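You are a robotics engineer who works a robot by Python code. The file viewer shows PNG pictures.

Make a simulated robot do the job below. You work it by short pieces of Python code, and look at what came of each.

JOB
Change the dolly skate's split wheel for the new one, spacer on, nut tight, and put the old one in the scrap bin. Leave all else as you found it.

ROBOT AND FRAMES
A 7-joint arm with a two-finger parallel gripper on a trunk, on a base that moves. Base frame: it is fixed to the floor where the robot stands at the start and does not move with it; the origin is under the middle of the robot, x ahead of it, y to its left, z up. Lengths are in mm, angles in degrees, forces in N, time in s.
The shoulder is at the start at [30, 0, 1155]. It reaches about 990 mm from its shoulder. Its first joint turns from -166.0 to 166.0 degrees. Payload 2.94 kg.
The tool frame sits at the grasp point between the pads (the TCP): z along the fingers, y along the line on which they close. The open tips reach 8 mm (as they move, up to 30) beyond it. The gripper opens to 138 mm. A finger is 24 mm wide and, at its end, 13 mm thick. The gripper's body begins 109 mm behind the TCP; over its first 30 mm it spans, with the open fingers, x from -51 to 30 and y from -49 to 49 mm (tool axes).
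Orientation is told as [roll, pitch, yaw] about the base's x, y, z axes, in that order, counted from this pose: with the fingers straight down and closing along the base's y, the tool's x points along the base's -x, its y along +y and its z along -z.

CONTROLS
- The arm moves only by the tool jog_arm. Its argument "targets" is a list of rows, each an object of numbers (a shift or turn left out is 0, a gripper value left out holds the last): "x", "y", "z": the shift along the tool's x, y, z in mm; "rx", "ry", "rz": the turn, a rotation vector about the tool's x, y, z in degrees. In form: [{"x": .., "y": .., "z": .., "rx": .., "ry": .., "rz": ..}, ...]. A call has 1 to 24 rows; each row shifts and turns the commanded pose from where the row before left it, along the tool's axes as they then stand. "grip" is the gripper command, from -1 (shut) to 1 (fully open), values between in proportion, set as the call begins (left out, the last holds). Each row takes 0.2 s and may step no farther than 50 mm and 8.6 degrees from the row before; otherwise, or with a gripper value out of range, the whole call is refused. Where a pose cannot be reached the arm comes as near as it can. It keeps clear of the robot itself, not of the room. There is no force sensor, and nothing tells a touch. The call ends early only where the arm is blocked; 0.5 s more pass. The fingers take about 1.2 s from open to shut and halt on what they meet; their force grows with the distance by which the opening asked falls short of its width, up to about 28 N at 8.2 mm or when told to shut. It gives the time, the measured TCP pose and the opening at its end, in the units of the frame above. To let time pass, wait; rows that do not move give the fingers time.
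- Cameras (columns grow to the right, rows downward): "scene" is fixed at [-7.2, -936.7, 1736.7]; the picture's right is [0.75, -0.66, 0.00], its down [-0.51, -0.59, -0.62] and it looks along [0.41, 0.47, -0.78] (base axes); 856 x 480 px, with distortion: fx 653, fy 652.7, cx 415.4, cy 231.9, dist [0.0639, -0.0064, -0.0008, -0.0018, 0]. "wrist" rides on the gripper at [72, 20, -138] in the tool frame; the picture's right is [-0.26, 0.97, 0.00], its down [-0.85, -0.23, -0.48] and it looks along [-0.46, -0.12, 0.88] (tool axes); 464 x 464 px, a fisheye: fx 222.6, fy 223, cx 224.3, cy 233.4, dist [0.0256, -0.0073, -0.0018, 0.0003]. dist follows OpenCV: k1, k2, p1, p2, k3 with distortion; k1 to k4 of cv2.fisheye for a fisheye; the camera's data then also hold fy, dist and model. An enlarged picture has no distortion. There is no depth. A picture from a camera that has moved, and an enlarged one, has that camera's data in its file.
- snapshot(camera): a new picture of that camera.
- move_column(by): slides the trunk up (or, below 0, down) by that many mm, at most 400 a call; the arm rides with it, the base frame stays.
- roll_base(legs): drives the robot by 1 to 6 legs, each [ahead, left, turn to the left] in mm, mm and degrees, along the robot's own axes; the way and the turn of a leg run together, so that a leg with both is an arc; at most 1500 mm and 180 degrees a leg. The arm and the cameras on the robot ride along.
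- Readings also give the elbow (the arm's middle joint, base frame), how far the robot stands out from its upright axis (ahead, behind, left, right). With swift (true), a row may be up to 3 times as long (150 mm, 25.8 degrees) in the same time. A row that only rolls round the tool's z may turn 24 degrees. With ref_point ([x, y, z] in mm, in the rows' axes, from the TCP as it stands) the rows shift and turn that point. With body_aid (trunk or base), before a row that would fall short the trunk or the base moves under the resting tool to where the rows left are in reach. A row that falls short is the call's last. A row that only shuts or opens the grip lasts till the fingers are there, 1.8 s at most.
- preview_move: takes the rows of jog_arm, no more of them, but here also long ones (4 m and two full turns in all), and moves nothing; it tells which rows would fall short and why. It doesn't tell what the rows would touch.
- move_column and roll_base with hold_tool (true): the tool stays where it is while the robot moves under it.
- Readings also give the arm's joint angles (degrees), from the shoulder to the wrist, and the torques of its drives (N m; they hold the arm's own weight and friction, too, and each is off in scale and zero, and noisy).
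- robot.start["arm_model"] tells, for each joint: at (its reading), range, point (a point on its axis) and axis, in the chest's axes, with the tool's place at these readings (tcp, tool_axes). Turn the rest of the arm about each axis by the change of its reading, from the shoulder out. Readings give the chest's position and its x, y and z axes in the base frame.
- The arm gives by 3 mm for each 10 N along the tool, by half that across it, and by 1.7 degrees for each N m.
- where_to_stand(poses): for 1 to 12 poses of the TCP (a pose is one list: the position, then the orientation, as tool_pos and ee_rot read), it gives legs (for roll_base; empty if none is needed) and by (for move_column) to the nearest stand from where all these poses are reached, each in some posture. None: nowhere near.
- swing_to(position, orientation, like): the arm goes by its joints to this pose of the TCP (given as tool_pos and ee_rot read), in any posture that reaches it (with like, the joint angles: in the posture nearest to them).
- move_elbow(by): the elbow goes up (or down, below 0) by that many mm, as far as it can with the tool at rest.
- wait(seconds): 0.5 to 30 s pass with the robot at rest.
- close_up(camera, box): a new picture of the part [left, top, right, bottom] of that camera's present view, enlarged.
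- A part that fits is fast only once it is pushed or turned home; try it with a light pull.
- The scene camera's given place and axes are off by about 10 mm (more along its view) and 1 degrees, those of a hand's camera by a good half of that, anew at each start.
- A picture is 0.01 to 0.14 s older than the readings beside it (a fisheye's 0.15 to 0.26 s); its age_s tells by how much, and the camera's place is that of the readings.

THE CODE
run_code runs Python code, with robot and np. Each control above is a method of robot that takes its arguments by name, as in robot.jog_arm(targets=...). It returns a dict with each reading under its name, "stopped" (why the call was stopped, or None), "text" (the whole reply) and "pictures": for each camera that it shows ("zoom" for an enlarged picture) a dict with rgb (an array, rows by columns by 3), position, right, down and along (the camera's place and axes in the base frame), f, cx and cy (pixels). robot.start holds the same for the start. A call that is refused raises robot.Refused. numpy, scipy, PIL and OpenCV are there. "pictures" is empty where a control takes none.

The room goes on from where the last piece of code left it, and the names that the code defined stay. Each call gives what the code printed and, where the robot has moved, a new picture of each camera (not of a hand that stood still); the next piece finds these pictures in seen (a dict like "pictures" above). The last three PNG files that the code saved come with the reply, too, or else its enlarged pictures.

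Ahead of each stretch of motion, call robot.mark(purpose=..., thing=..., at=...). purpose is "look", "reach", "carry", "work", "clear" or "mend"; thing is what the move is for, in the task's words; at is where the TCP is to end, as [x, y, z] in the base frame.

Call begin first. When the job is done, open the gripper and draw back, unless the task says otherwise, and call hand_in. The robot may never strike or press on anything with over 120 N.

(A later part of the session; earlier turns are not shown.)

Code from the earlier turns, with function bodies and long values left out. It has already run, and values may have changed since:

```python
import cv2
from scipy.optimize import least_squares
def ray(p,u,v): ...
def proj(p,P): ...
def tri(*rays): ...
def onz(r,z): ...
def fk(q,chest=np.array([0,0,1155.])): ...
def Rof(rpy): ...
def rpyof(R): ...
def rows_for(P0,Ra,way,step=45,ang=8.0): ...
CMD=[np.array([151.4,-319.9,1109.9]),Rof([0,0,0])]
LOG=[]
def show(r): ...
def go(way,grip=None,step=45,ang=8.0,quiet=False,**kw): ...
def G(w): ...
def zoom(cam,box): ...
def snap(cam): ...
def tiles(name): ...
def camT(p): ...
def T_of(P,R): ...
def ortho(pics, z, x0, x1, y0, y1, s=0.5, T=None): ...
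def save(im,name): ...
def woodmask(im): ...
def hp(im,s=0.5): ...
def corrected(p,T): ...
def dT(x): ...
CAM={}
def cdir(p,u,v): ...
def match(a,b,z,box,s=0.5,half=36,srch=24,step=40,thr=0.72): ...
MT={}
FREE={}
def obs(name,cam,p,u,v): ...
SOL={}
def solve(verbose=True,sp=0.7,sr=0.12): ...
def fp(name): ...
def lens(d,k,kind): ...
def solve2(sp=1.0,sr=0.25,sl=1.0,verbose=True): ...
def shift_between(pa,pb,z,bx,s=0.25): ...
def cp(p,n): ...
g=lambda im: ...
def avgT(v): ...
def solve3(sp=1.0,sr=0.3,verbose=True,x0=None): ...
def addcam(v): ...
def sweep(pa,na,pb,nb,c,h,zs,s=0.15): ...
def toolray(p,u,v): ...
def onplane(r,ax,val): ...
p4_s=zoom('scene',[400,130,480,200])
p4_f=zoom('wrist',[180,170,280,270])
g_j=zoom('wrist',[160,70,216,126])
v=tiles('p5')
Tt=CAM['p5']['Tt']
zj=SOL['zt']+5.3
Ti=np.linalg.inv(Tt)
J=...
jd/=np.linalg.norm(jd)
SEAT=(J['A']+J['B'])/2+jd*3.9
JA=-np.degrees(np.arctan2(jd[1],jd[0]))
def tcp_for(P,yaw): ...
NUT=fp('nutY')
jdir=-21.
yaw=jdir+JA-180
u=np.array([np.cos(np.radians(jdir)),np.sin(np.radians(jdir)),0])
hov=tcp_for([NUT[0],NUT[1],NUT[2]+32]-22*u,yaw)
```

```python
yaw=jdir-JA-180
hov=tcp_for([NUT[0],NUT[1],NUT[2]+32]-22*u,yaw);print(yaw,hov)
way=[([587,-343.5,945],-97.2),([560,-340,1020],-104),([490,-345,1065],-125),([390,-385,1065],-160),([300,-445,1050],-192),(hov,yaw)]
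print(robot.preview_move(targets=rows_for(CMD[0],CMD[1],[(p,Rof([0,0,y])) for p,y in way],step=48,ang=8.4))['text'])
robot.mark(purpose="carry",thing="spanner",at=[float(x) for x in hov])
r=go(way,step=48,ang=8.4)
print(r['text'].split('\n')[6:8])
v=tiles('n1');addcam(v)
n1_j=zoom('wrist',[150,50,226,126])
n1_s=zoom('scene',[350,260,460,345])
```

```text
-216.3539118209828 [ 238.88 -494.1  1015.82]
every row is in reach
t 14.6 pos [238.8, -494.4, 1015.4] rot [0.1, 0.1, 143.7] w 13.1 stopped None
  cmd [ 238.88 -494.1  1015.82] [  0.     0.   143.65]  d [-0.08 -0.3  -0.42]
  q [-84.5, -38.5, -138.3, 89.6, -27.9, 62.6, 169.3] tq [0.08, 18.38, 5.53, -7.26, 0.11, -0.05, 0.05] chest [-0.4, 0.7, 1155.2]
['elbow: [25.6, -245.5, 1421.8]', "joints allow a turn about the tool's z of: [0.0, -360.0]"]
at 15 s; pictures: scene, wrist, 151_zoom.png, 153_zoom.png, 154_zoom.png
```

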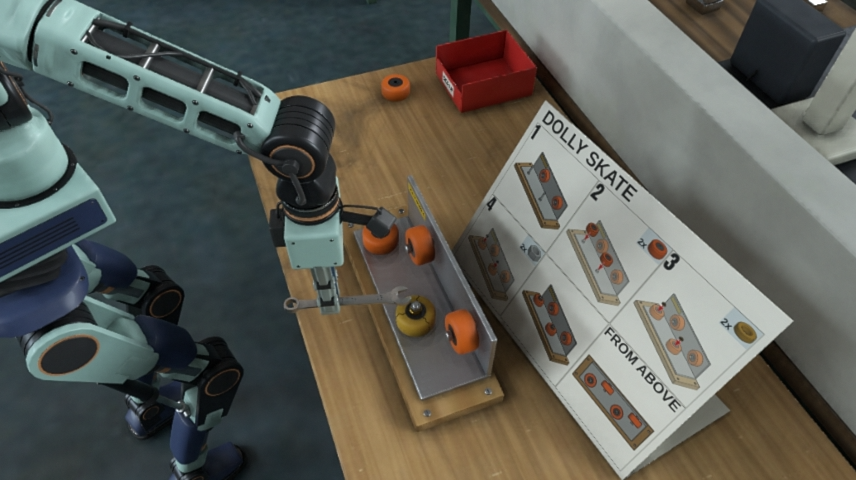

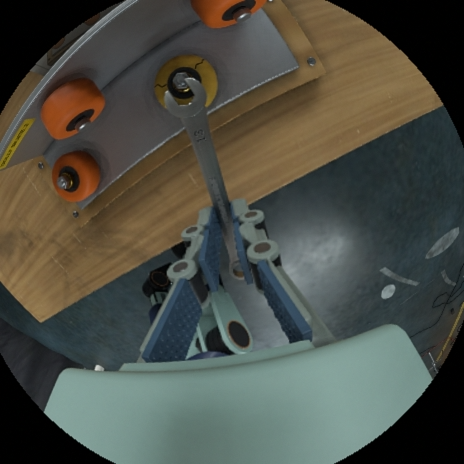

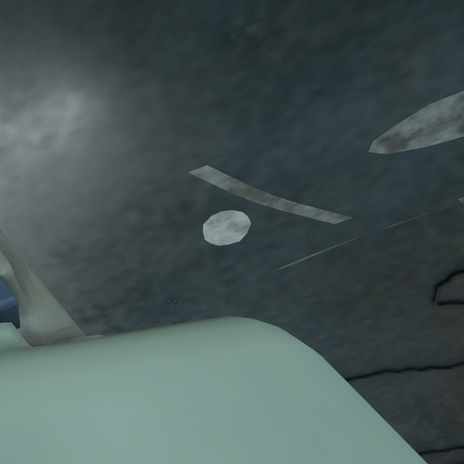

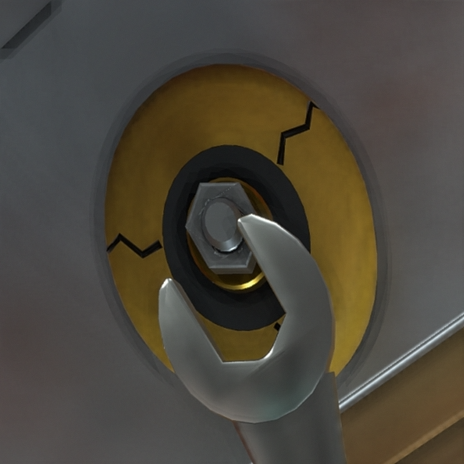

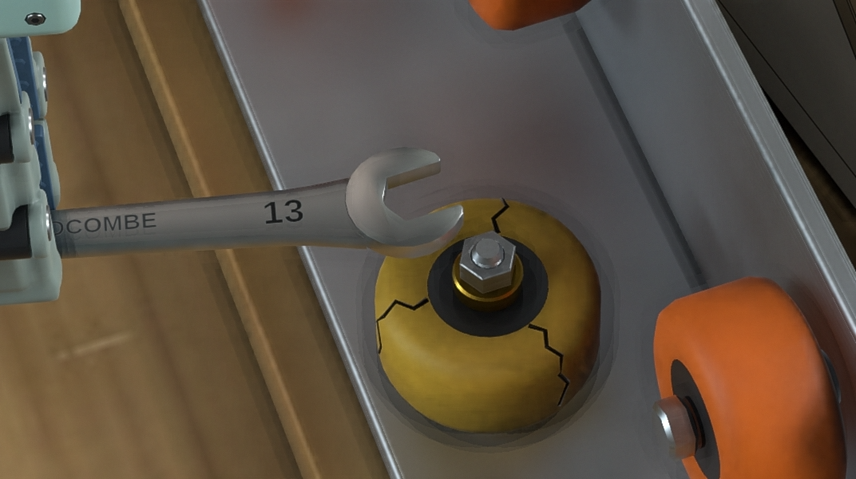

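```python
n1_k=zoom('wrist',[162,62,208,108])
n1_t=zoom('scene',[380,282,436,322])
SZ2=[zoom('scene',[cx-60,cy-34,cx+60,cy+34]) for cx,cy in ((330,330),(350,390),(380,445),(480,445),(460,400))]
CAM['S']['pics']+=SZ2
for a in ('S','start','p1'):
    MT['n1',a]=match('n1',a,SOL['zt'],(150,520,-760,-180),step=30,half=30)
    print(a,len(MT['n1',a]),np.median([m[5]-m[4] for m in MT['n1',a]],0) if MT['n1',a] else None)
def up(p,k=2):
    return cv2.resize(p['rgb'],None,fx=k,fy=k,interpolation=cv2.INTER_CUBIC)
save(g(up(n1_k)),'a.png');save(up(n1_t),'b.png')
ims=[ortho([cp(p,n) for p in CAM[n]['pics']],SOL['zt']+23.4,200,500,-740,-300,s=0.5) for n in ('n1','S')]
save(np.hstack(ims),'o.png')
```

```text
S 138 [2.45 2.43 0.  ]
start 133 [2.51 2.45 0.  ]
p1 97 [2.69 2.11 0.  ]
at 15 s; pictures: a.png, b.png, o.png
```

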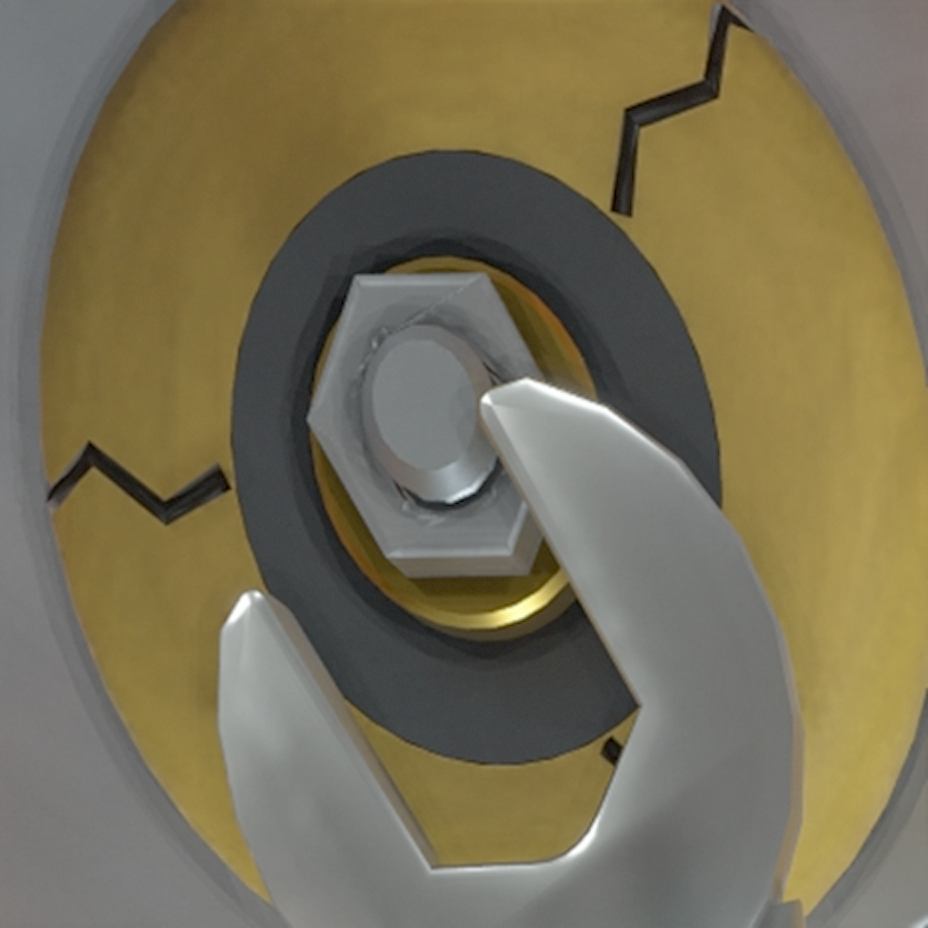

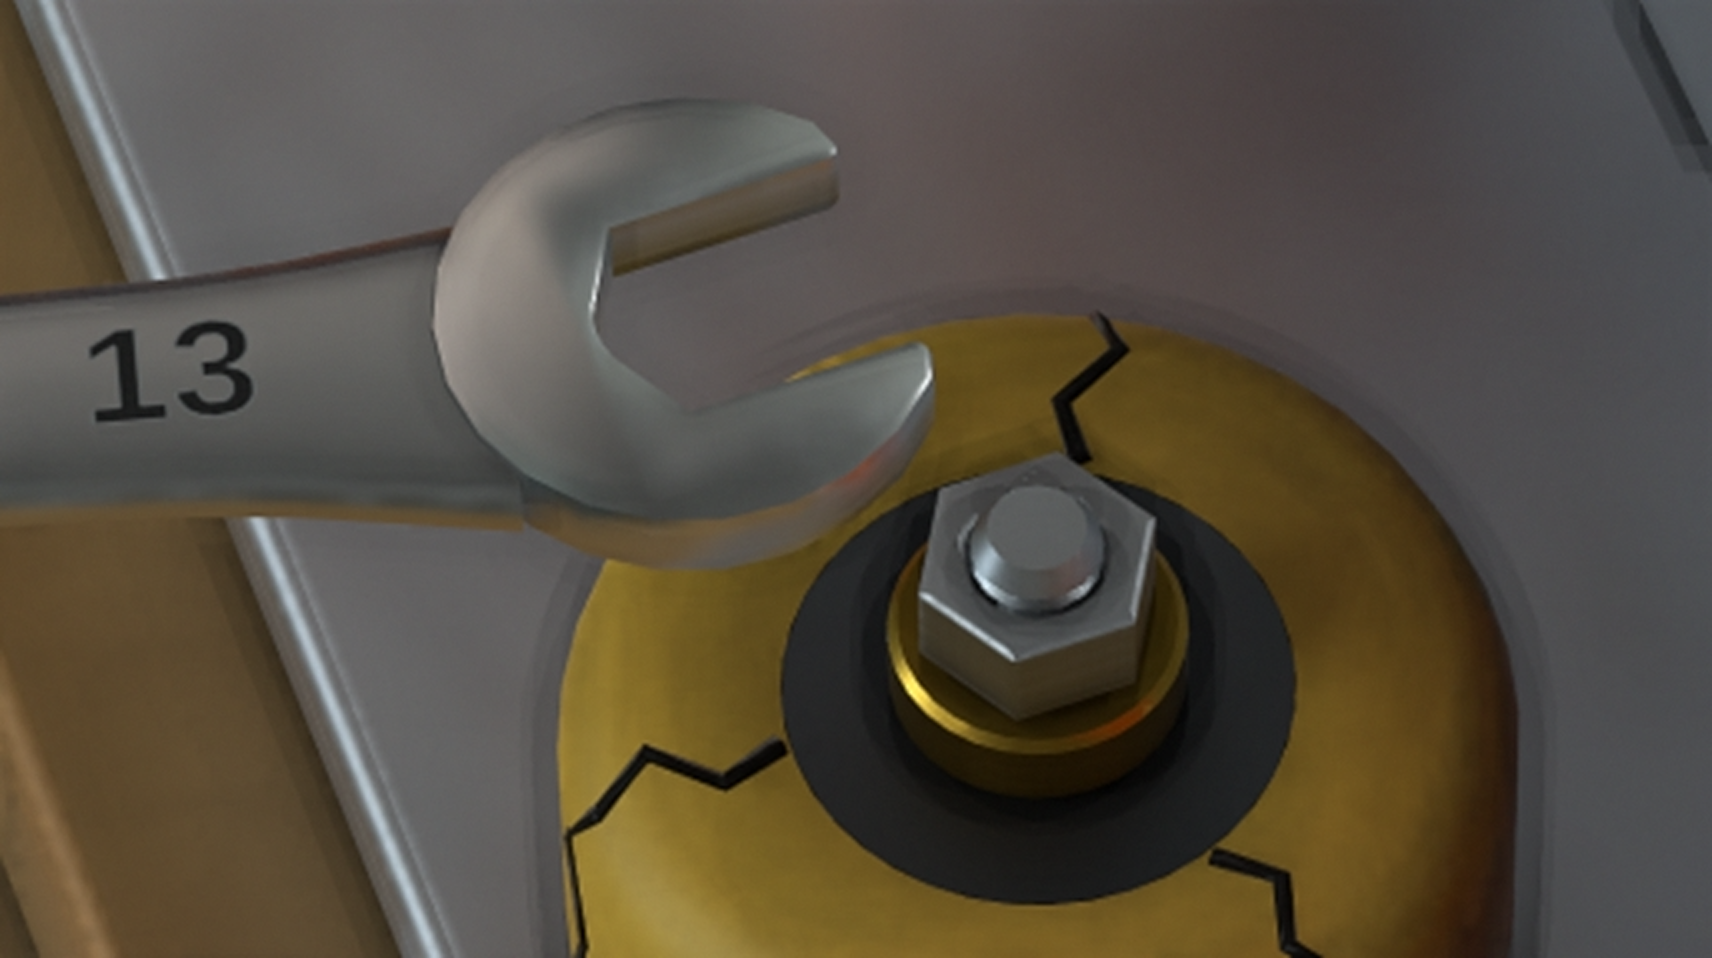

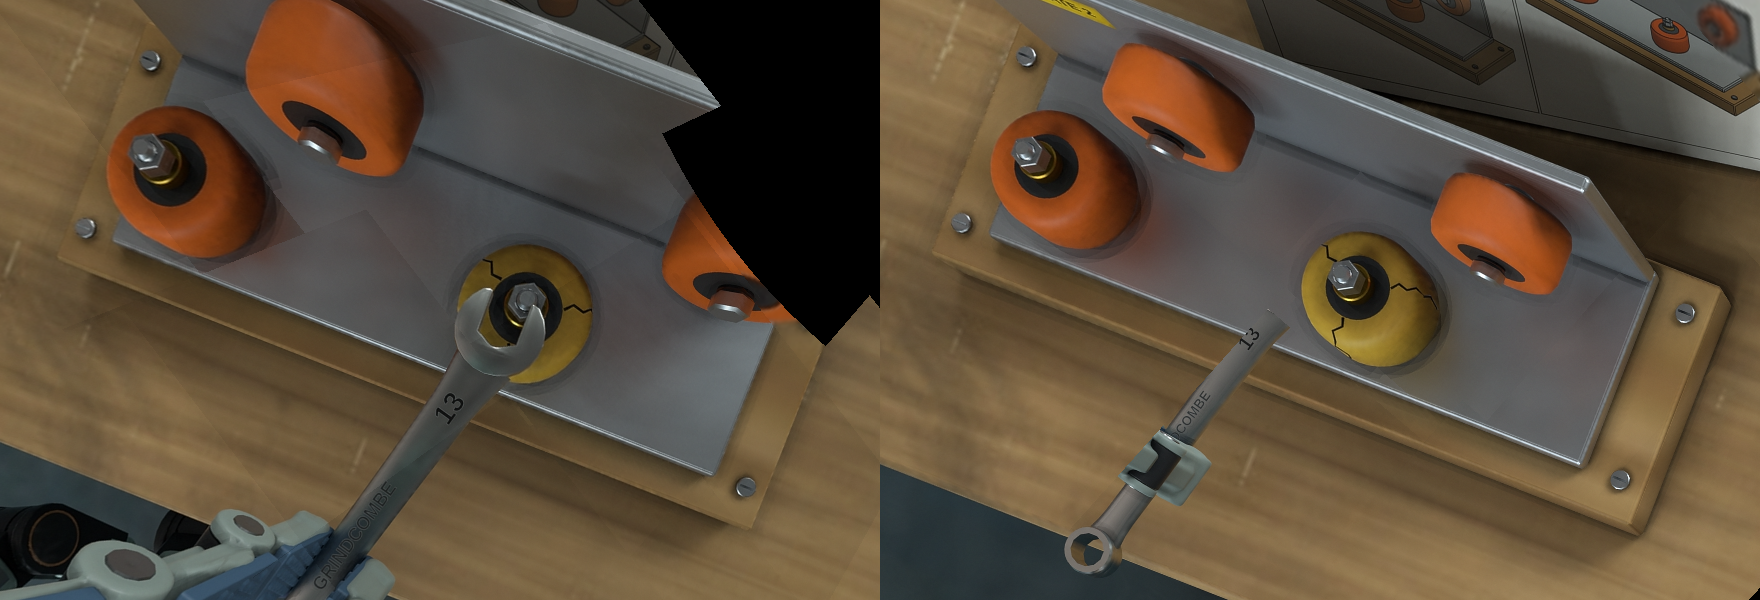

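```python
h=lambda U,V:(U/2-0.25,V/2-0.25)
pts={'stud':((425,396),(1037,527)),'c6':((308,418),(1060,453)),'c1':((357,274),(1156,517)),'c2':((486,274),(1136,621)),'c4':((514,556),(920,595)),'c5':((386,557),(938,490)),
 'crk1':((224,480),(1078,457)),'crk2':((622,212),(1213,856)),'jA':((640,706),(688,413)),'jB':((432,867),(609,229))}
for k,(a,b) in pts.items():
    FREE.pop('n1'+k,None);obs('n1'+k,'n1',n1_k,*h(*a));obs('n1'+k,'S',n1_t,*h(*b))
solve3(verbose=False)
Tt=CAM['n1']['Tt'];print(Tt[:3,3],rpyof(Tt[:3,:3]),SOL['zt'],SOL['M'][:3,3])
Ti=np.linalg.inv(Tt)
for k in pts:
    P,e=tri(*[(CAM[c]['T'][:3,3],CAM[c]['T'][:3,:3]@d) for c,d in FREE['n1'+k]]);print(k,P,e,'tool',(Ti@np.r_[P,1])[:3])
C=np.array([fp('n1'+k) for k in ('c6','c1','c2','c4','c5')]);ST=fp('n1stud')
print([round((np.degrees(np.arctan2(*(c-ST)[1::-1])))%60,1) for c in C],[round(np.linalg.norm((c-ST)[:2]),2) for c in C])
for a,b in ((1,3),(2,4)):
    d=C[a]-C[b];print(np.degrees(np.arctan2(d[1],d[0]))%60,np.linalg.norm(d))
def zat(p,n,u,v,xy):
    o,d=ray(cp(p,n),u,v);t=((np.array(xy[:2])-o[:2])@d[:2])/(d[:2]@d[:2]);return (o+t*d)[2]
cf=onz(ray(cp(n1_t,'S'),*h(1016,659)),C[:,2].mean())
print('nut top',C[:,2].mean(),'nut bottom',zat(n1_t,'S',*h(1017,719),cf))
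print('jaw bottom',zat(n1_t,'S',*h(613,276),fp('n1jB')))
for k,uv in dict(A=(640,706),B=(432,867),tA=(481,403),tB=(270,597)).items(): print(k,onplane(toolray(n1_k,*h(*uv)),2,22.98))
```

```text
[ 241.02 -493.64 1014.83] [ -0.15  -0.27 143.81] 880.4148088886833 [  71.83   18.09 -138.32]
stud [ 337.86 -559.65  961.93] [0.2, 0.19] tool [117.38  -3.76  52.35]
c6 [ 343.86 -554.78  958.16] [0.16, 0.14] tool [119.36 -11.22  56.13]
c1 [ 344.83 -562.17  958.62] [0.16, 0.14] tool [124.51  -5.84  55.63]
c2 [ 339.06 -566.74  958.53] [0.16, 0.15] tool [122.55   1.25  55.71]
c4 [ 330.91 -556.72  958.25] [0.18, 0.16] tool [110.06  -2.01  56.06]
c5 [ 336.79 -551.92  958.18] [0.17, 0.15] tool [111.97  -9.36  56.14]
crk1 [ 350.31 -549.08  944.87] [0.19, 0.18] tool [121.27 -19.6   69.44]
crk2 [ 337.55 -575.37  944.72] [0.14, 0.13] tool [126.5    9.15  69.48]
jA [ 315.57 -554.57  990.31] [0.16, 0.14] tool [96.25  5.23 24.04]
jB [ 320.3  -542.14  990.67] [0.2, 0.19] tool [92.73 -7.6  23.74]
[np.float64(39.1), np.float64(40.2), np.float64(39.7), np.float64(37.1), np.float64(37.9)] [np.float64(7.73), np.float64(7.41), np.float64(7.18), np.float64(7.54), np.float64(7.81)]
38.646673798264985 14.954701644919176
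38.7385159749504 14.994998992304232
nut top 958.3483899959228 nut bottom 951.887322688904
jaw bottom 986.2922859576504
A [96.03  5.46 22.98]
B [92.52 -7.31 22.98]
tA [109.53   2.2   22.98]
tB [105.3  -10.75  22.98]
at 15 s; pictures: none, as the robot has not moved
```

```python
SEAT=np.array([98.25,-2.2,23.9]);JA=15.0
NUT=np.array([337.85,-559.4,958.35]);jdir=-21.3
u=np.array([np.cos(np.radians(jdir)),np.sin(np.radians(jdir)),0])
seat=(Tt@np.r_[SEAT,1])[:3];d=NUT-16*u-seat;print(seat,d)
robot.mark(purpose="carry",thing="spanner",at=[float(x) for x in CMD[0]+d+16*u])
yw=-216.35
r=go([(CMD[0]+d+[0,0,5],yw),(CMD[0]+d,yw)])
n2_k=zoom('wrist',[158,62,210,114])
n2_t=zoom('scene',[380,282,436,322])
save(g(up(n2_k)),'a.png');save(up(n2_t),'b.png')
```

```text
[ 321.56 -549.76  990.47] [  1.38  -3.83 -32.12]
t 15.3 pos [239.9, -497.0, 984.6] rot [0.0, 0.2, 143.8] w 13.1 stopped None
  cmd [ 240.26 -497.94  983.71] [  0.     0.   143.65]  d [-0.36  0.94  0.89]
  q [-85.4, -41.3, -139.6, 90.4, -29.8, 59.3, 170.5] tq [0.75, 18.97, 5.43, -7.04, -0.05, -0.03, 0.13] chest [-0.5, 0.8, 1155.2]
at 15 s; pictures: scene, wrist, a.png, b.png
```

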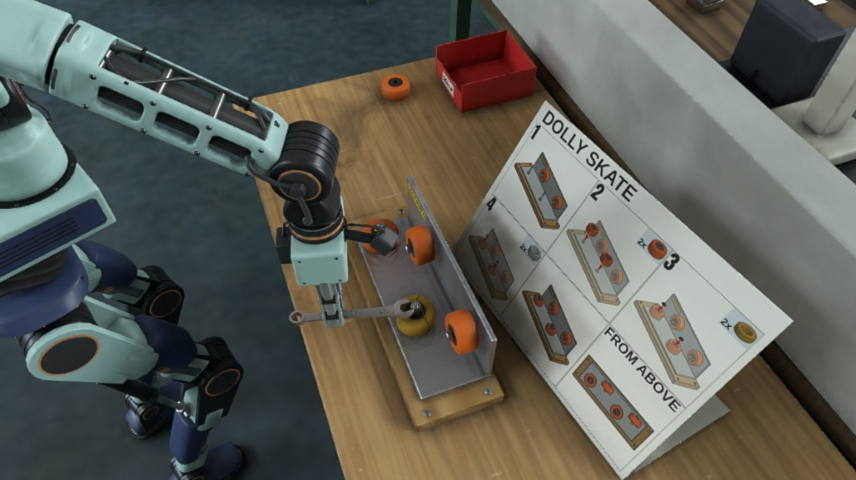

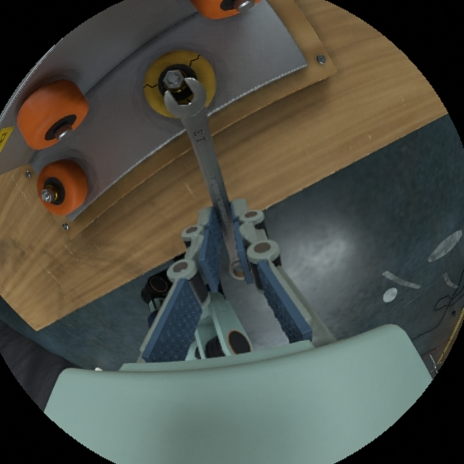

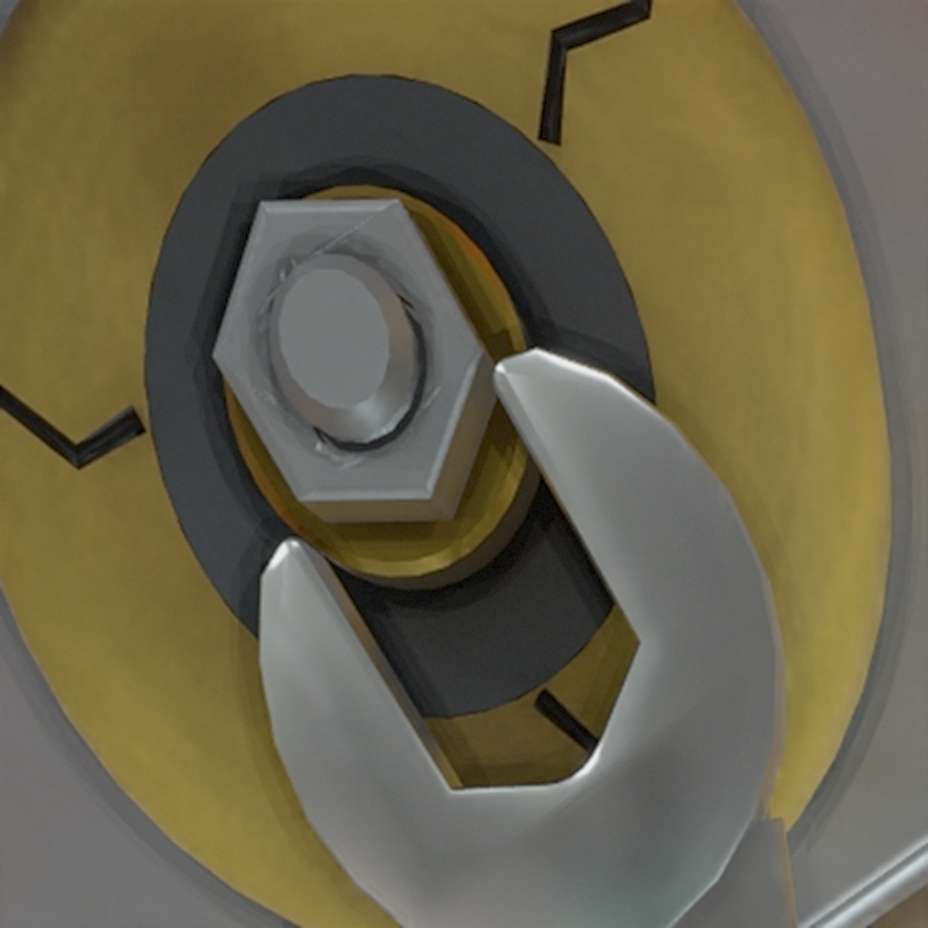

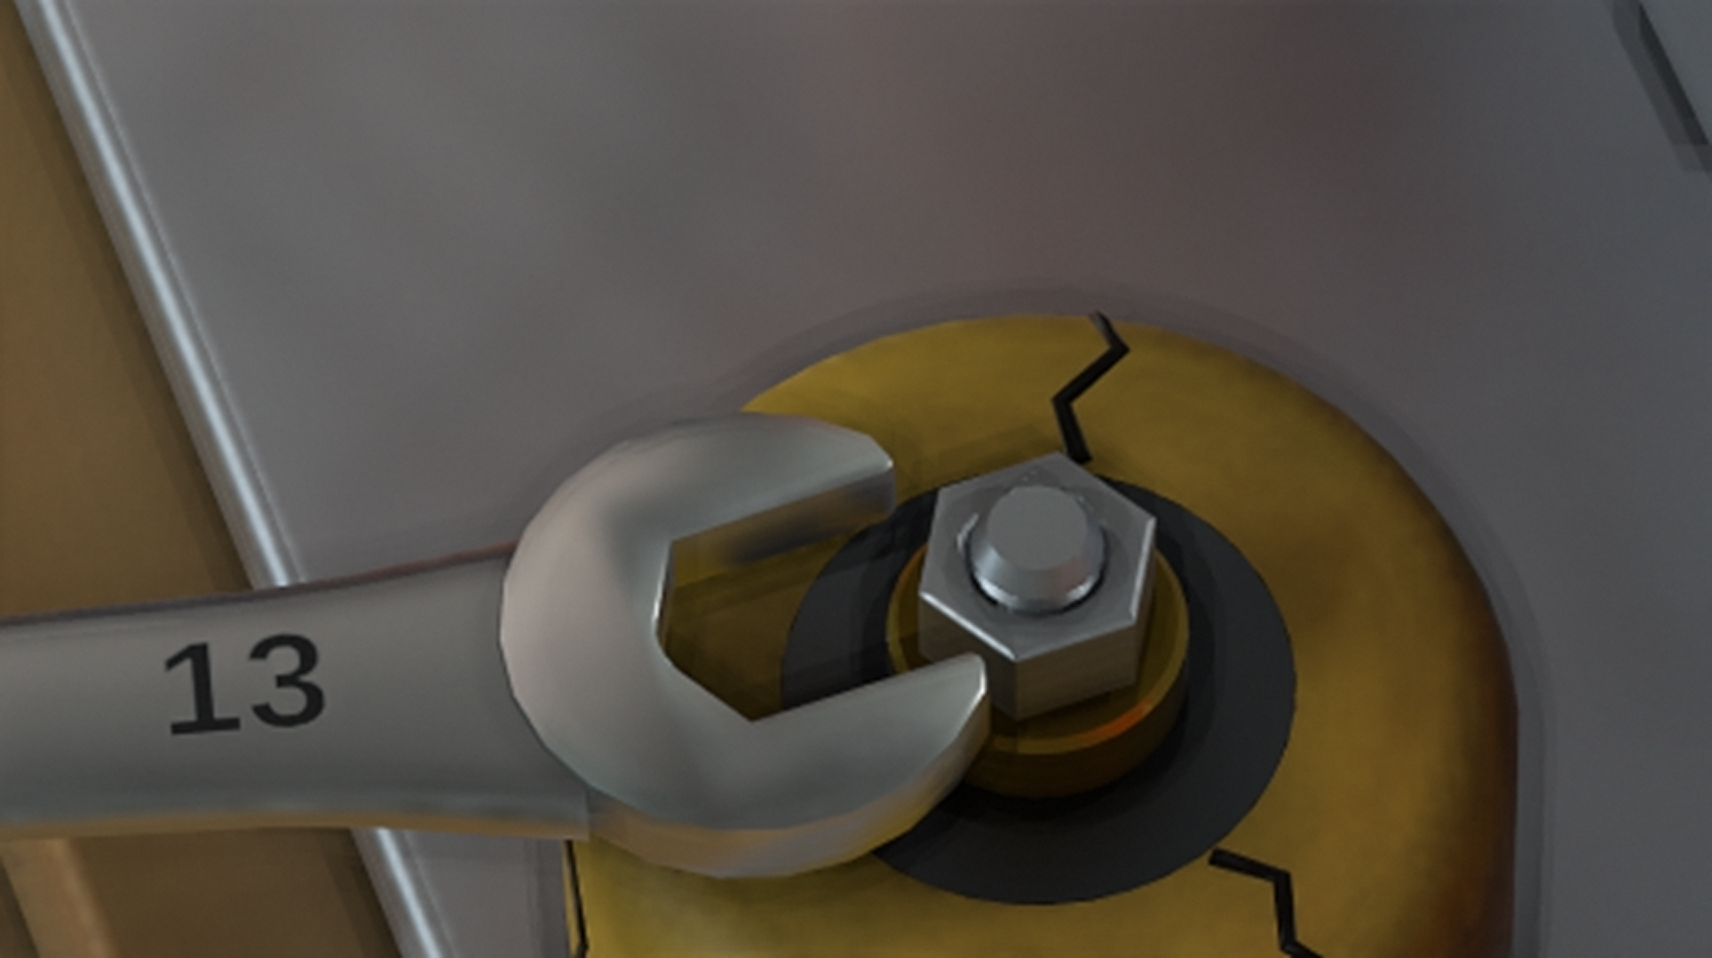

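```python
def locate(wobs,sobs,T0,sr=0.15):
    # wobs: (pic,u,v,worldpoint) ; sobs: (pic,u,v,toolpoint)
    def f(x):
        T=T0@dT(x);C=T@SOL['M'];o=[x[3:]/sr*0.1,x[:3]/30*0.1]
        for p,uu,vv,P in wobs: o.append(np.cross(np.array(P)-C[:3,3],C[:3,:3]@cdir(p,uu,vv)))
        for p,uu,vv,P in sobs:
            oo,dd=ray(cp(p,'S'),uu,vv);o.append(np.cross((T@np.r_[P,1])[:3]-oo,dd))
        return np.concatenate(o)
    s=least_squares(f,np.zeros(6));return T0@dT(s.x),np.abs(s.fun[6:]).max()
T1=CAM['n1']['Tt'].copy();T1i=np.linalg.inv(T1)
jAt=(T1i@np.r_[fp('n1jA'),1])[:3];jBt=(T1i@np.r_[fp('n1jB'),1])[:3]
wo=[(n2_k,*h(*uv),fp('n1'+k)) for k,uv in dict(c6=(214,355),c1=(261,200),c2=(399,200),c4=(432,499),c5=(298,501),stud=(334,334),crk1=(140,420),crk2=(550,141)).items()]
T2,e=locate(wo,[(n2_t,*h(752,720),jAt),(n2_t,*h(671,544),jBt)],T1)
seat=(T2@np.r_[SEAT,1])[:3];d=NUT-seat;nrm=np.array([-u[1],u[0],0])
print(T2[:3,3],rpyof(T2[:3,:3]),e,'seat',seat,'along',d@u,'lat',d@nrm,'dz',d[2])
```

```text
[ 242.24 -497.48  985.01] [ -0.45   0.27 144.03] 0.735850670206446 seat [ 323.25 -553.32  961.59] along 15.811485824447558 lat -0.35648183235954245 dz -3.2422818681843637
at 15 s; pictures: none, as the robot has not moved
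```

```python
C=T2@SOL['M']
for p,uu,vv,P in wo: print(np.cross(np.array(P)-C[:3,3],C[:3,:3]@cdir(p,uu,vv)))
for uv,P in (((752,720),jAt),((671,544),jBt)):
    oo,dd=ray(cp(n2_t,'S'),*h(*uv));print(np.cross((T2@np.r_[P,1])[:3]-oo,dd))
print(cdir(n2_k,*h(640,641))*100,cdir(n1_k,*h(640,706))*100)
print({a:b for a,b in n2_t.items() if a in('f','cx','cy')},{a:b for a,b in n1_t.items() if a in('f','cx','cy')})
v=tiles('n2');addcam(v)
for a in ('S','n1'):
    MT['n2',a]=match('n2',a,SOL['zt'],(150,520,-760,-180),step=30,half=30)
    print(a,len(MT['n2',a]),np.median([m[5]-m[4] for m in MT['n2',a]],0))
for k,uv in dict(c6=(214,355),c1=(261,200),c2=(399,200),c4=(432,499),c5=(298,501),stud=(334,334),crk2=(550,141)).items(): obs('n1'+k,'n2',n2_k,*h(*uv))
obs('n2jA','n2',n2_k,*h(640,641));obs('n2jA','S',n2_t,*h(752,720));obs('n2jB','n2',n2_k,*h(451,790));obs('n2jB','S',n2_t,*h(671,544))
solve3(verbose=False)
for n in ('n1','n2'):
    Tt=CAM[n]['Tt'];print(n,Tt[:3,3],rpyof(Tt[:3,:3]),SOL['zt'],SOL['M'][:3,3])
for k in FREE:
    if k[0]=='n' and k[1] in '12':
        P,e=tri(*[(CAM[c]['T'][:3,3],CAM[c]['T'][:3,:3]@d) for c,d in FREE[k]]);print(k,P,e,(np.linalg.inv(CAM[k[:2]]['Tt'])@np.r_[P,1])[:3])
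```

```text
[0.04 0.23 0.01]
[0.07 0.14 0.02]
[0.05 0.2  0.  ]
[0.03 0.2  0.01]
[-0.01  0.12 -0.  ]
[0.14 0.16 0.04]
[-0.15  0.25 -0.05]
[0.05 0.02 0.01]
[0.1  0.46 0.27]
[-0.1   0.74  0.34]
[-12.24 -57.59  80.83] [-12.28 -57.52  80.87]
{'f': 7829.0, 'cx': 516.3, 'cy': -600.7} {'f': 7829.0, 'cx': 516.3, 'cy': -600.7}
S 133 [3.33 4.32 0.  ]
n1 147 [3.1  4.09 0.  ]
n1 [ 240.36 -493.71 1014.59] [ -0.12  -0.26 143.8 ] 879.7321522992847 [  72.     18.19 -138.15]
n2 [ 241.96 -497.23  985.78] [ -0.23   0.06 143.78] 879.7321522992847 [  72.     18.19 -138.15]
n1stud [ 337.34 -559.85  961.29] [0.22, 0.19, 0.02] [117.57  -3.8   52.77]
n1c6 [ 343.3  -555.02  957.6 ] [0.13, 0.16, 0.06] [119.54 -11.21  56.47]
n1c1 [ 344.3  -562.41  958.06] [0.14, 0.15, 0.04] [124.71  -5.83  55.98]
n1c2 [ 338.48 -566.99  957.99] [0.12, 0.17, 0.07] [122.72   1.3   56.04]
n1c4 [ 330.34 -556.94  957.69] [0.16, 0.18, 0.04] [110.22  -2.    56.41]
n1c5 [ 336.26 -552.16  957.64] [0.13, 0.17, 0.06] [112.17  -9.36  56.46]
n1crk1 [ 349.79 -549.29  944.27] [0.19, 0.18] [121.45 -19.64  69.81]
n1crk2 [ 336.98 -575.64  944.19] [0.09, 0.13, 0.06] [126.68   9.19  69.8 ]
n1jA [ 315.01 -554.77  989.78] [0.16, 0.15] [96.41  5.23 24.37]
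n1jB [ 319.75 -542.33  990.14] [0.21, 0.2] [92.89 -7.61 24.05]
n2jA [ 316.56 -558.35  960.41] [0.37, 0.36] [96.26  5.32 25.44]
n2jB [ 321.51 -545.45  959.42] [0.41, 0.4] [92.64 -8.   26.48]
at 15 s; pictures: 177_zoom.png, 178_zoom.png, 179_zoom.png
```

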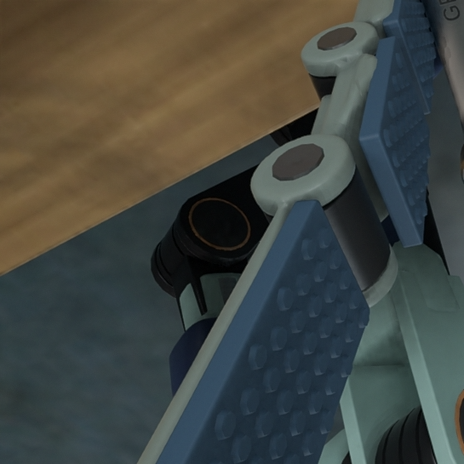

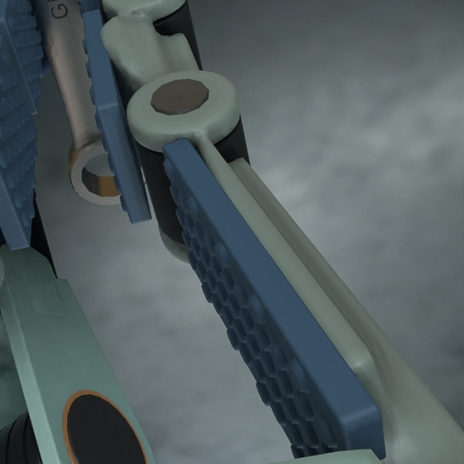

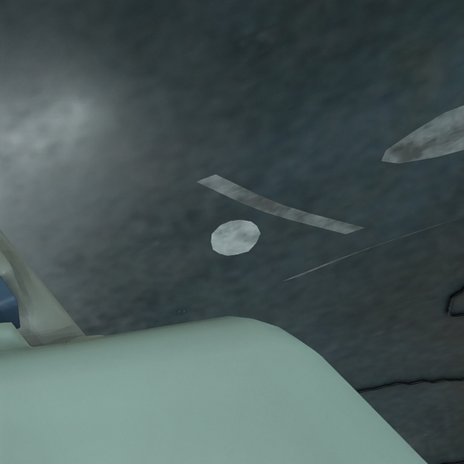

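```python
r=robot.wait(seconds=0.5);show(r)
n3_k=zoom('wrist',[158,62,210,114])
n3_t=zoom('scene',[380,282,436,322])
save(g(up(n3_k)),'a.png');save(up(n3_t),'b.png')
```

```text
t 15.8 pos [239.8, -496.9, 984.9] rot [-0.1, 0.2, 143.8] w 13.1 stopped None
  cmd [ 240.26 -497.94  983.71] [  0.     0.   143.65]  d [-0.46  1.04  1.19]
  q [-85.4, -41.3, -139.5, 90.4, -29.8, 59.3, 170.5] tq [0.14, 18.39, 5.23, -7.49, 0.0, 0.08, 0.09] chest [-0.5, 0.7, 1155.2]
at 16 s; pictures: scene, wrist, a.png, b.png
```

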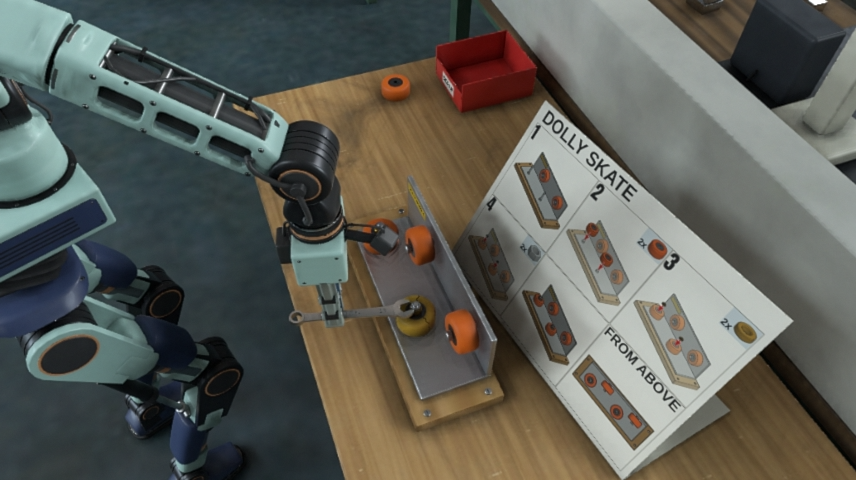

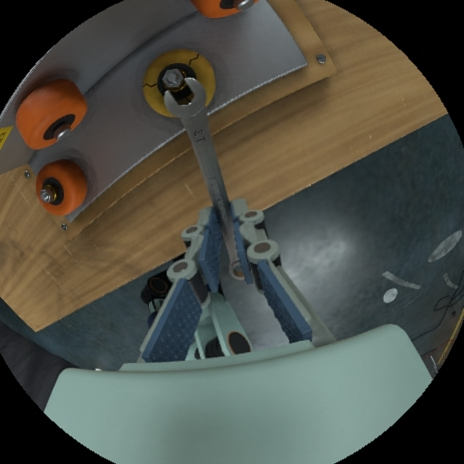

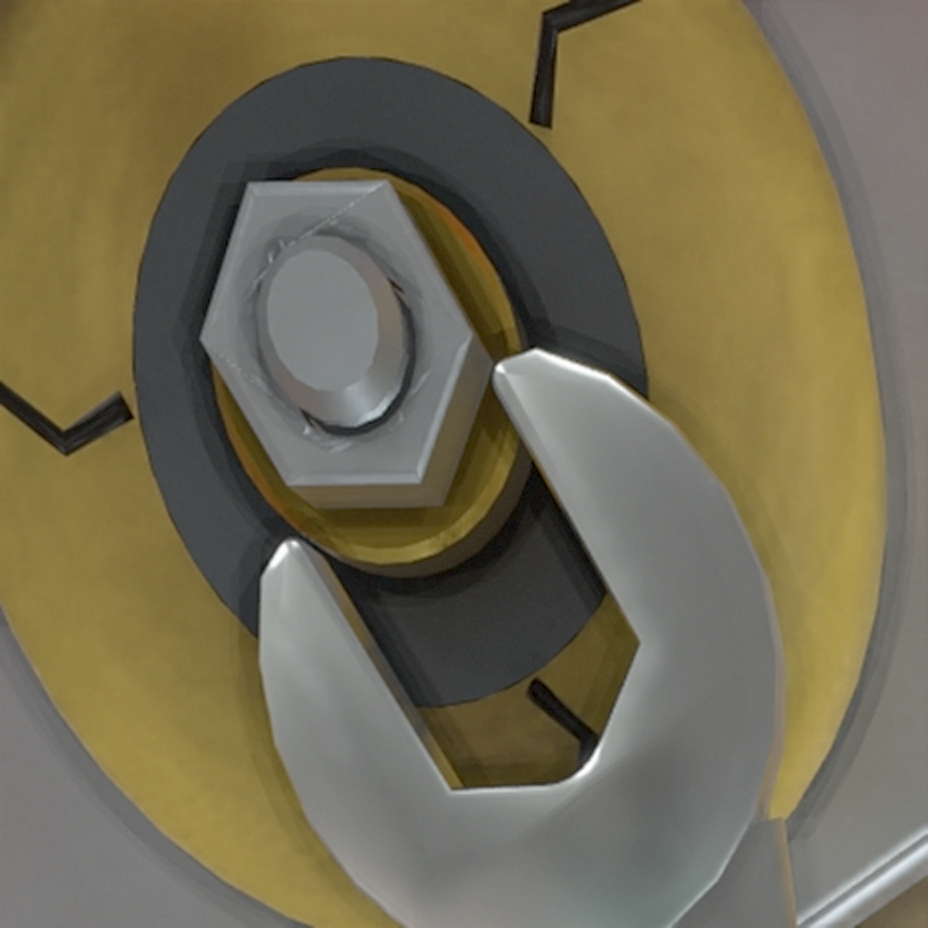

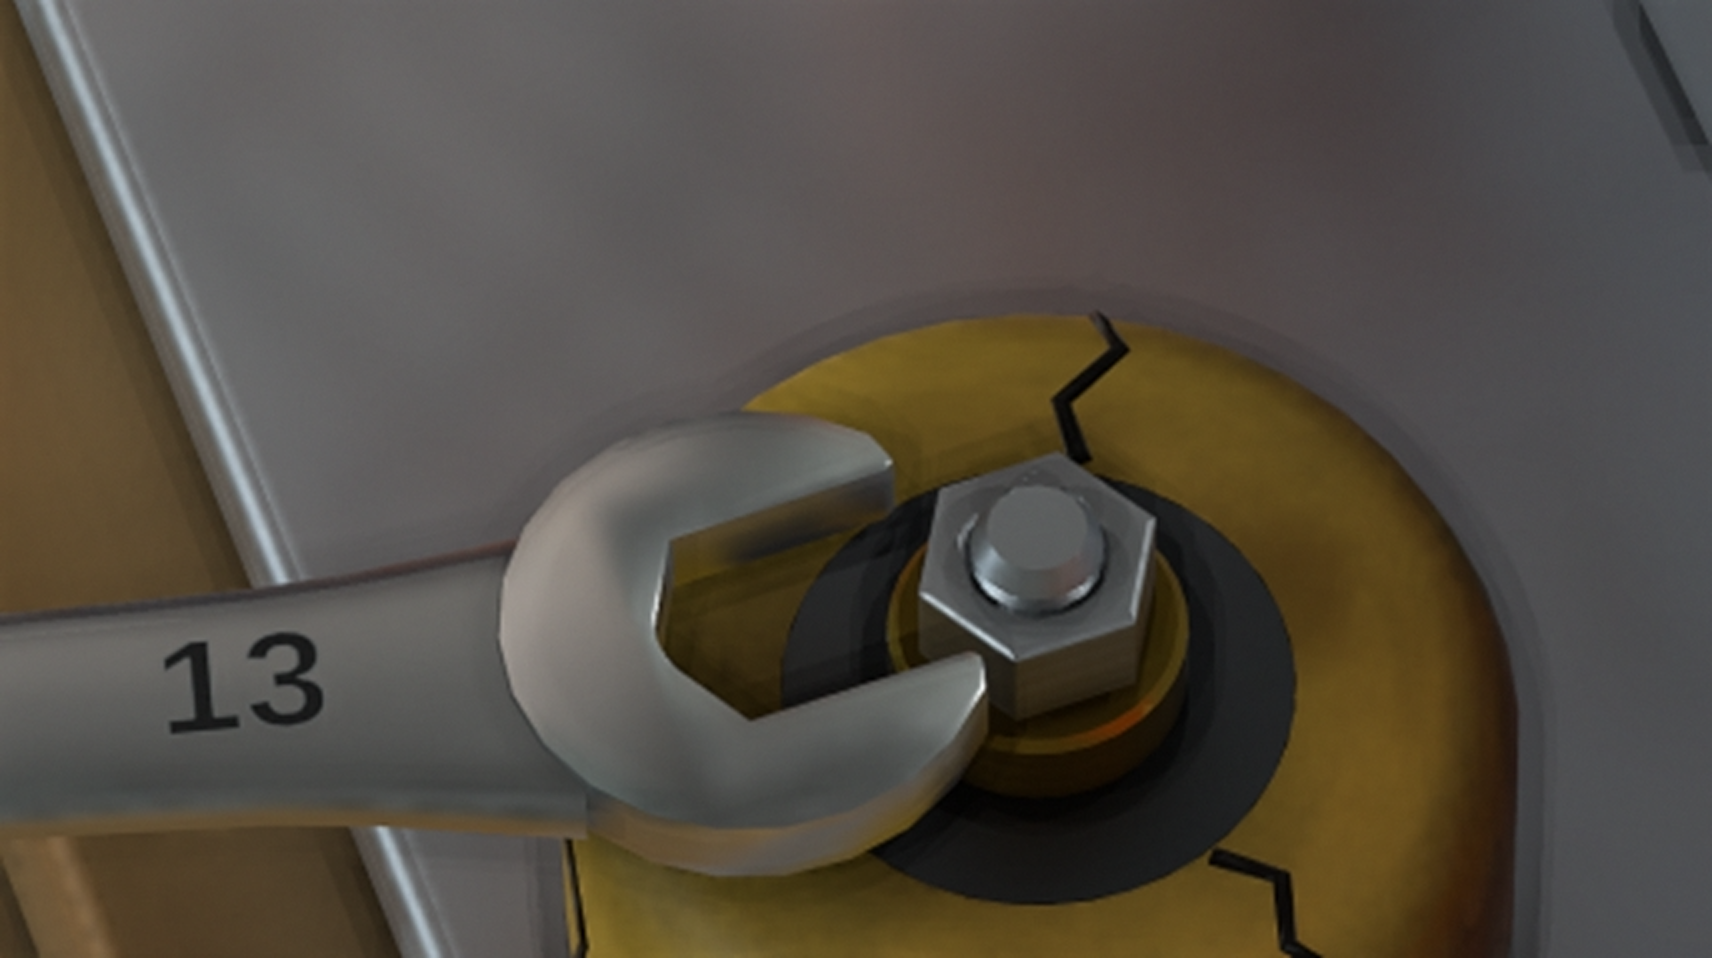

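```python
LOG.append(dict(cmd=(CMD[0].copy(),CMD[1].copy()),r={k:v for k,v in r.items() if k!='pictures'}))
v=tiles('n3');addcam(v)
for a in ('S','n1'):
    MT['n3',a]=match('n3',a,SOL['zt'],(150,520,-760,-180),step=30,half=30)
for k in list(FREE):
    if k.startswith('f1') or k in('n2jA','n2jB','n1jA','n1jB','nutY'): FREE.pop(k)
for k,uv in dict(c6=(201,341),c1=(248,182),c2=(388,181),c4=(421,485),c5=(285,487),stud=(321,319),crk2=(540,125)).items(): obs('n1'+k,'n3',n3_k,*h(*uv))
obs('n3jA','n3',n3_k,*h(640,641));obs('n3jA','S',n3_t,*h(751,719));obs('n3jB','n3',n3_k,*h(451,790));obs('n3jB','S',n3_t,*h(670,542))
obs('n3tA','n3',n3_k,*h(498,369));obs('n3tA','S',n3_t,*h(976,656));obs('n3tB','n3',n3_k,*h(294,541));obs('n3tB','S',n3_t,*h(890,463))
solve3(verbose=False)
for n in ('n1','n3'):
    Tt=CAM[n]['Tt'];print(n,Tt[:3,3],rpyof(Tt[:3,:3]),SOL['zt'],SOL['M'][:3,3])
for k in FREE:
    if k[0]=='n' and k[1] in '13':
        P,e=tri(*[(CAM[c]['T'][:3,3],CAM[c]['T'][:3,:3]@d) for c,d in FREE[k]]);print(k,P,e,(np.linalg.inv(CAM['n3']['Tt'])@np.r_[P,1])[:3])
```

```text
n1 [ 240.08 -493.8  1014.62] [ -0.11  -0.27 143.8 ] 879.4818690979606 [  72.04   18.22 -138.06]
n3 [ 241.18 -497.02  984.23] [ -0.13   0.21 143.74] 879.4818690979606 [  72.04   18.22 -138.06]
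n1stud [ 337.19 -559.96  960.97] [0.26, 0.19, 0.04, 0.09] [114.55  -5.97  23.69]
n1c6 [ 343.11 -555.15  957.31] [0.14, 0.19, 0.06, 0.08] [116.48 -13.35  27.38]
n1c1 [ 344.12 -562.57  957.82] [0.14, 0.16, 0.04, 0.01] [121.68  -7.96  26.87]
n1c2 [ 338.27 -567.17  957.8 ] [0.1, 0.19, 0.03, 0.07] [119.68  -0.79  26.87]
n1c4 [ 330.15 -557.08  957.43] [0.16, 0.2, 0.03, 0.04] [107.17  -4.12  27.2 ]
n1c5 [ 336.1  -552.29  957.38] [0.15, 0.18, 0.07, 0.04] [109.13 -11.5   27.27]
n1crk1 [ 349.61 -549.43  944.03] [0.19, 0.18] [118.28 -21.76  40.68]
n1crk2 [ 336.79 -575.81  943.95] [0.09, 0.14, 0.06, 0.0] [123.55   7.08  40.71]
n3jA [ 315.91 -558.4   960.43] [0.15, 0.13] [96.47  5.36 24.14]
n3jB [ 320.75 -545.64  959.83] [0.16, 0.15] [92.83 -7.79 24.76]
n3tA [ 328.79 -563.8   960.09] [0.15, 0.13] [110.05   2.1   24.53]
n3tB [ 333.84 -550.37  960.24] [0.19, 0.18] [106.18 -11.72  24.4 ]
at 16 s; pictures: 195_zoom.png, 196_zoom.png, 197_zoom.png
```

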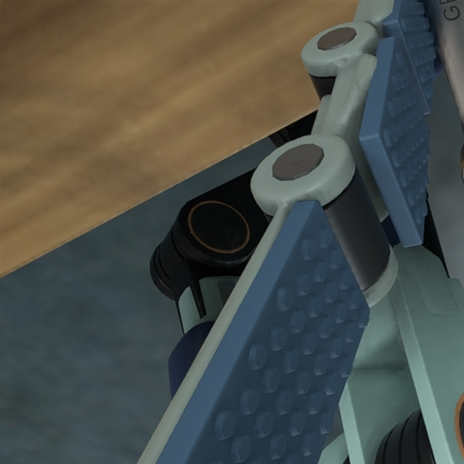

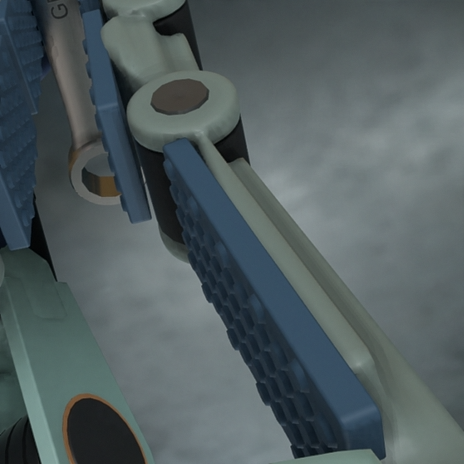

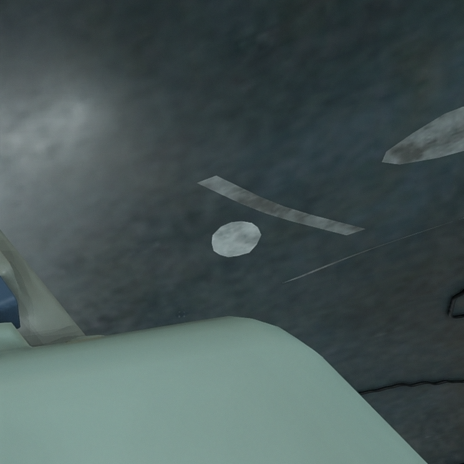

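```python
SEAT=np.array([98.4,-2.25,24.45])
NUT=np.array([337.16,-559.78,957.55])
def settle():
    r=robot.wait(seconds=0.5);LOG.append(dict(cmd=(CMD[0].copy(),CMD[1].copy()),r={k:v for k,v in r.items() if k!='pictures'}));return r
def look(wb=[162,70,218,126],sb=[380,282,436,322]):
    a=zoom('wrist',wb);b=zoom('scene',sb)
    A=g(up(a));B=up(b);save(A,'a.png');save(B,'b.png');return a,b
P=CMD[0]+[0,0,-2.7]-0.39*nrm
r=go([(P,yw),(P+4*u,yw),(P+8*u,yw),(P+12*u,yw),(P+16.4*u,yw)],quiet=True)
show(settle())
n4_k,n4_t=look()
```

```text
t 17.5 pos [255.2, -503.9, 980.0] rot [-0.1, 0.2, 143.9] w 13.1 stopped None
  cmd [ 255.4  -504.26  981.01] [  0.     0.   143.65]  d [-0.2   0.36 -1.01]
  q [-87.5, -43.1, -139.9, 87.8, -30.4, 60.2, 171.3] tq [0.38, 18.87, 4.96, -7.76, -0.1, 0.02, 0.18] chest [-0.4, 0.8, 1155.2]
at 18 s; pictures: scene, wrist, a.png, b.png
```

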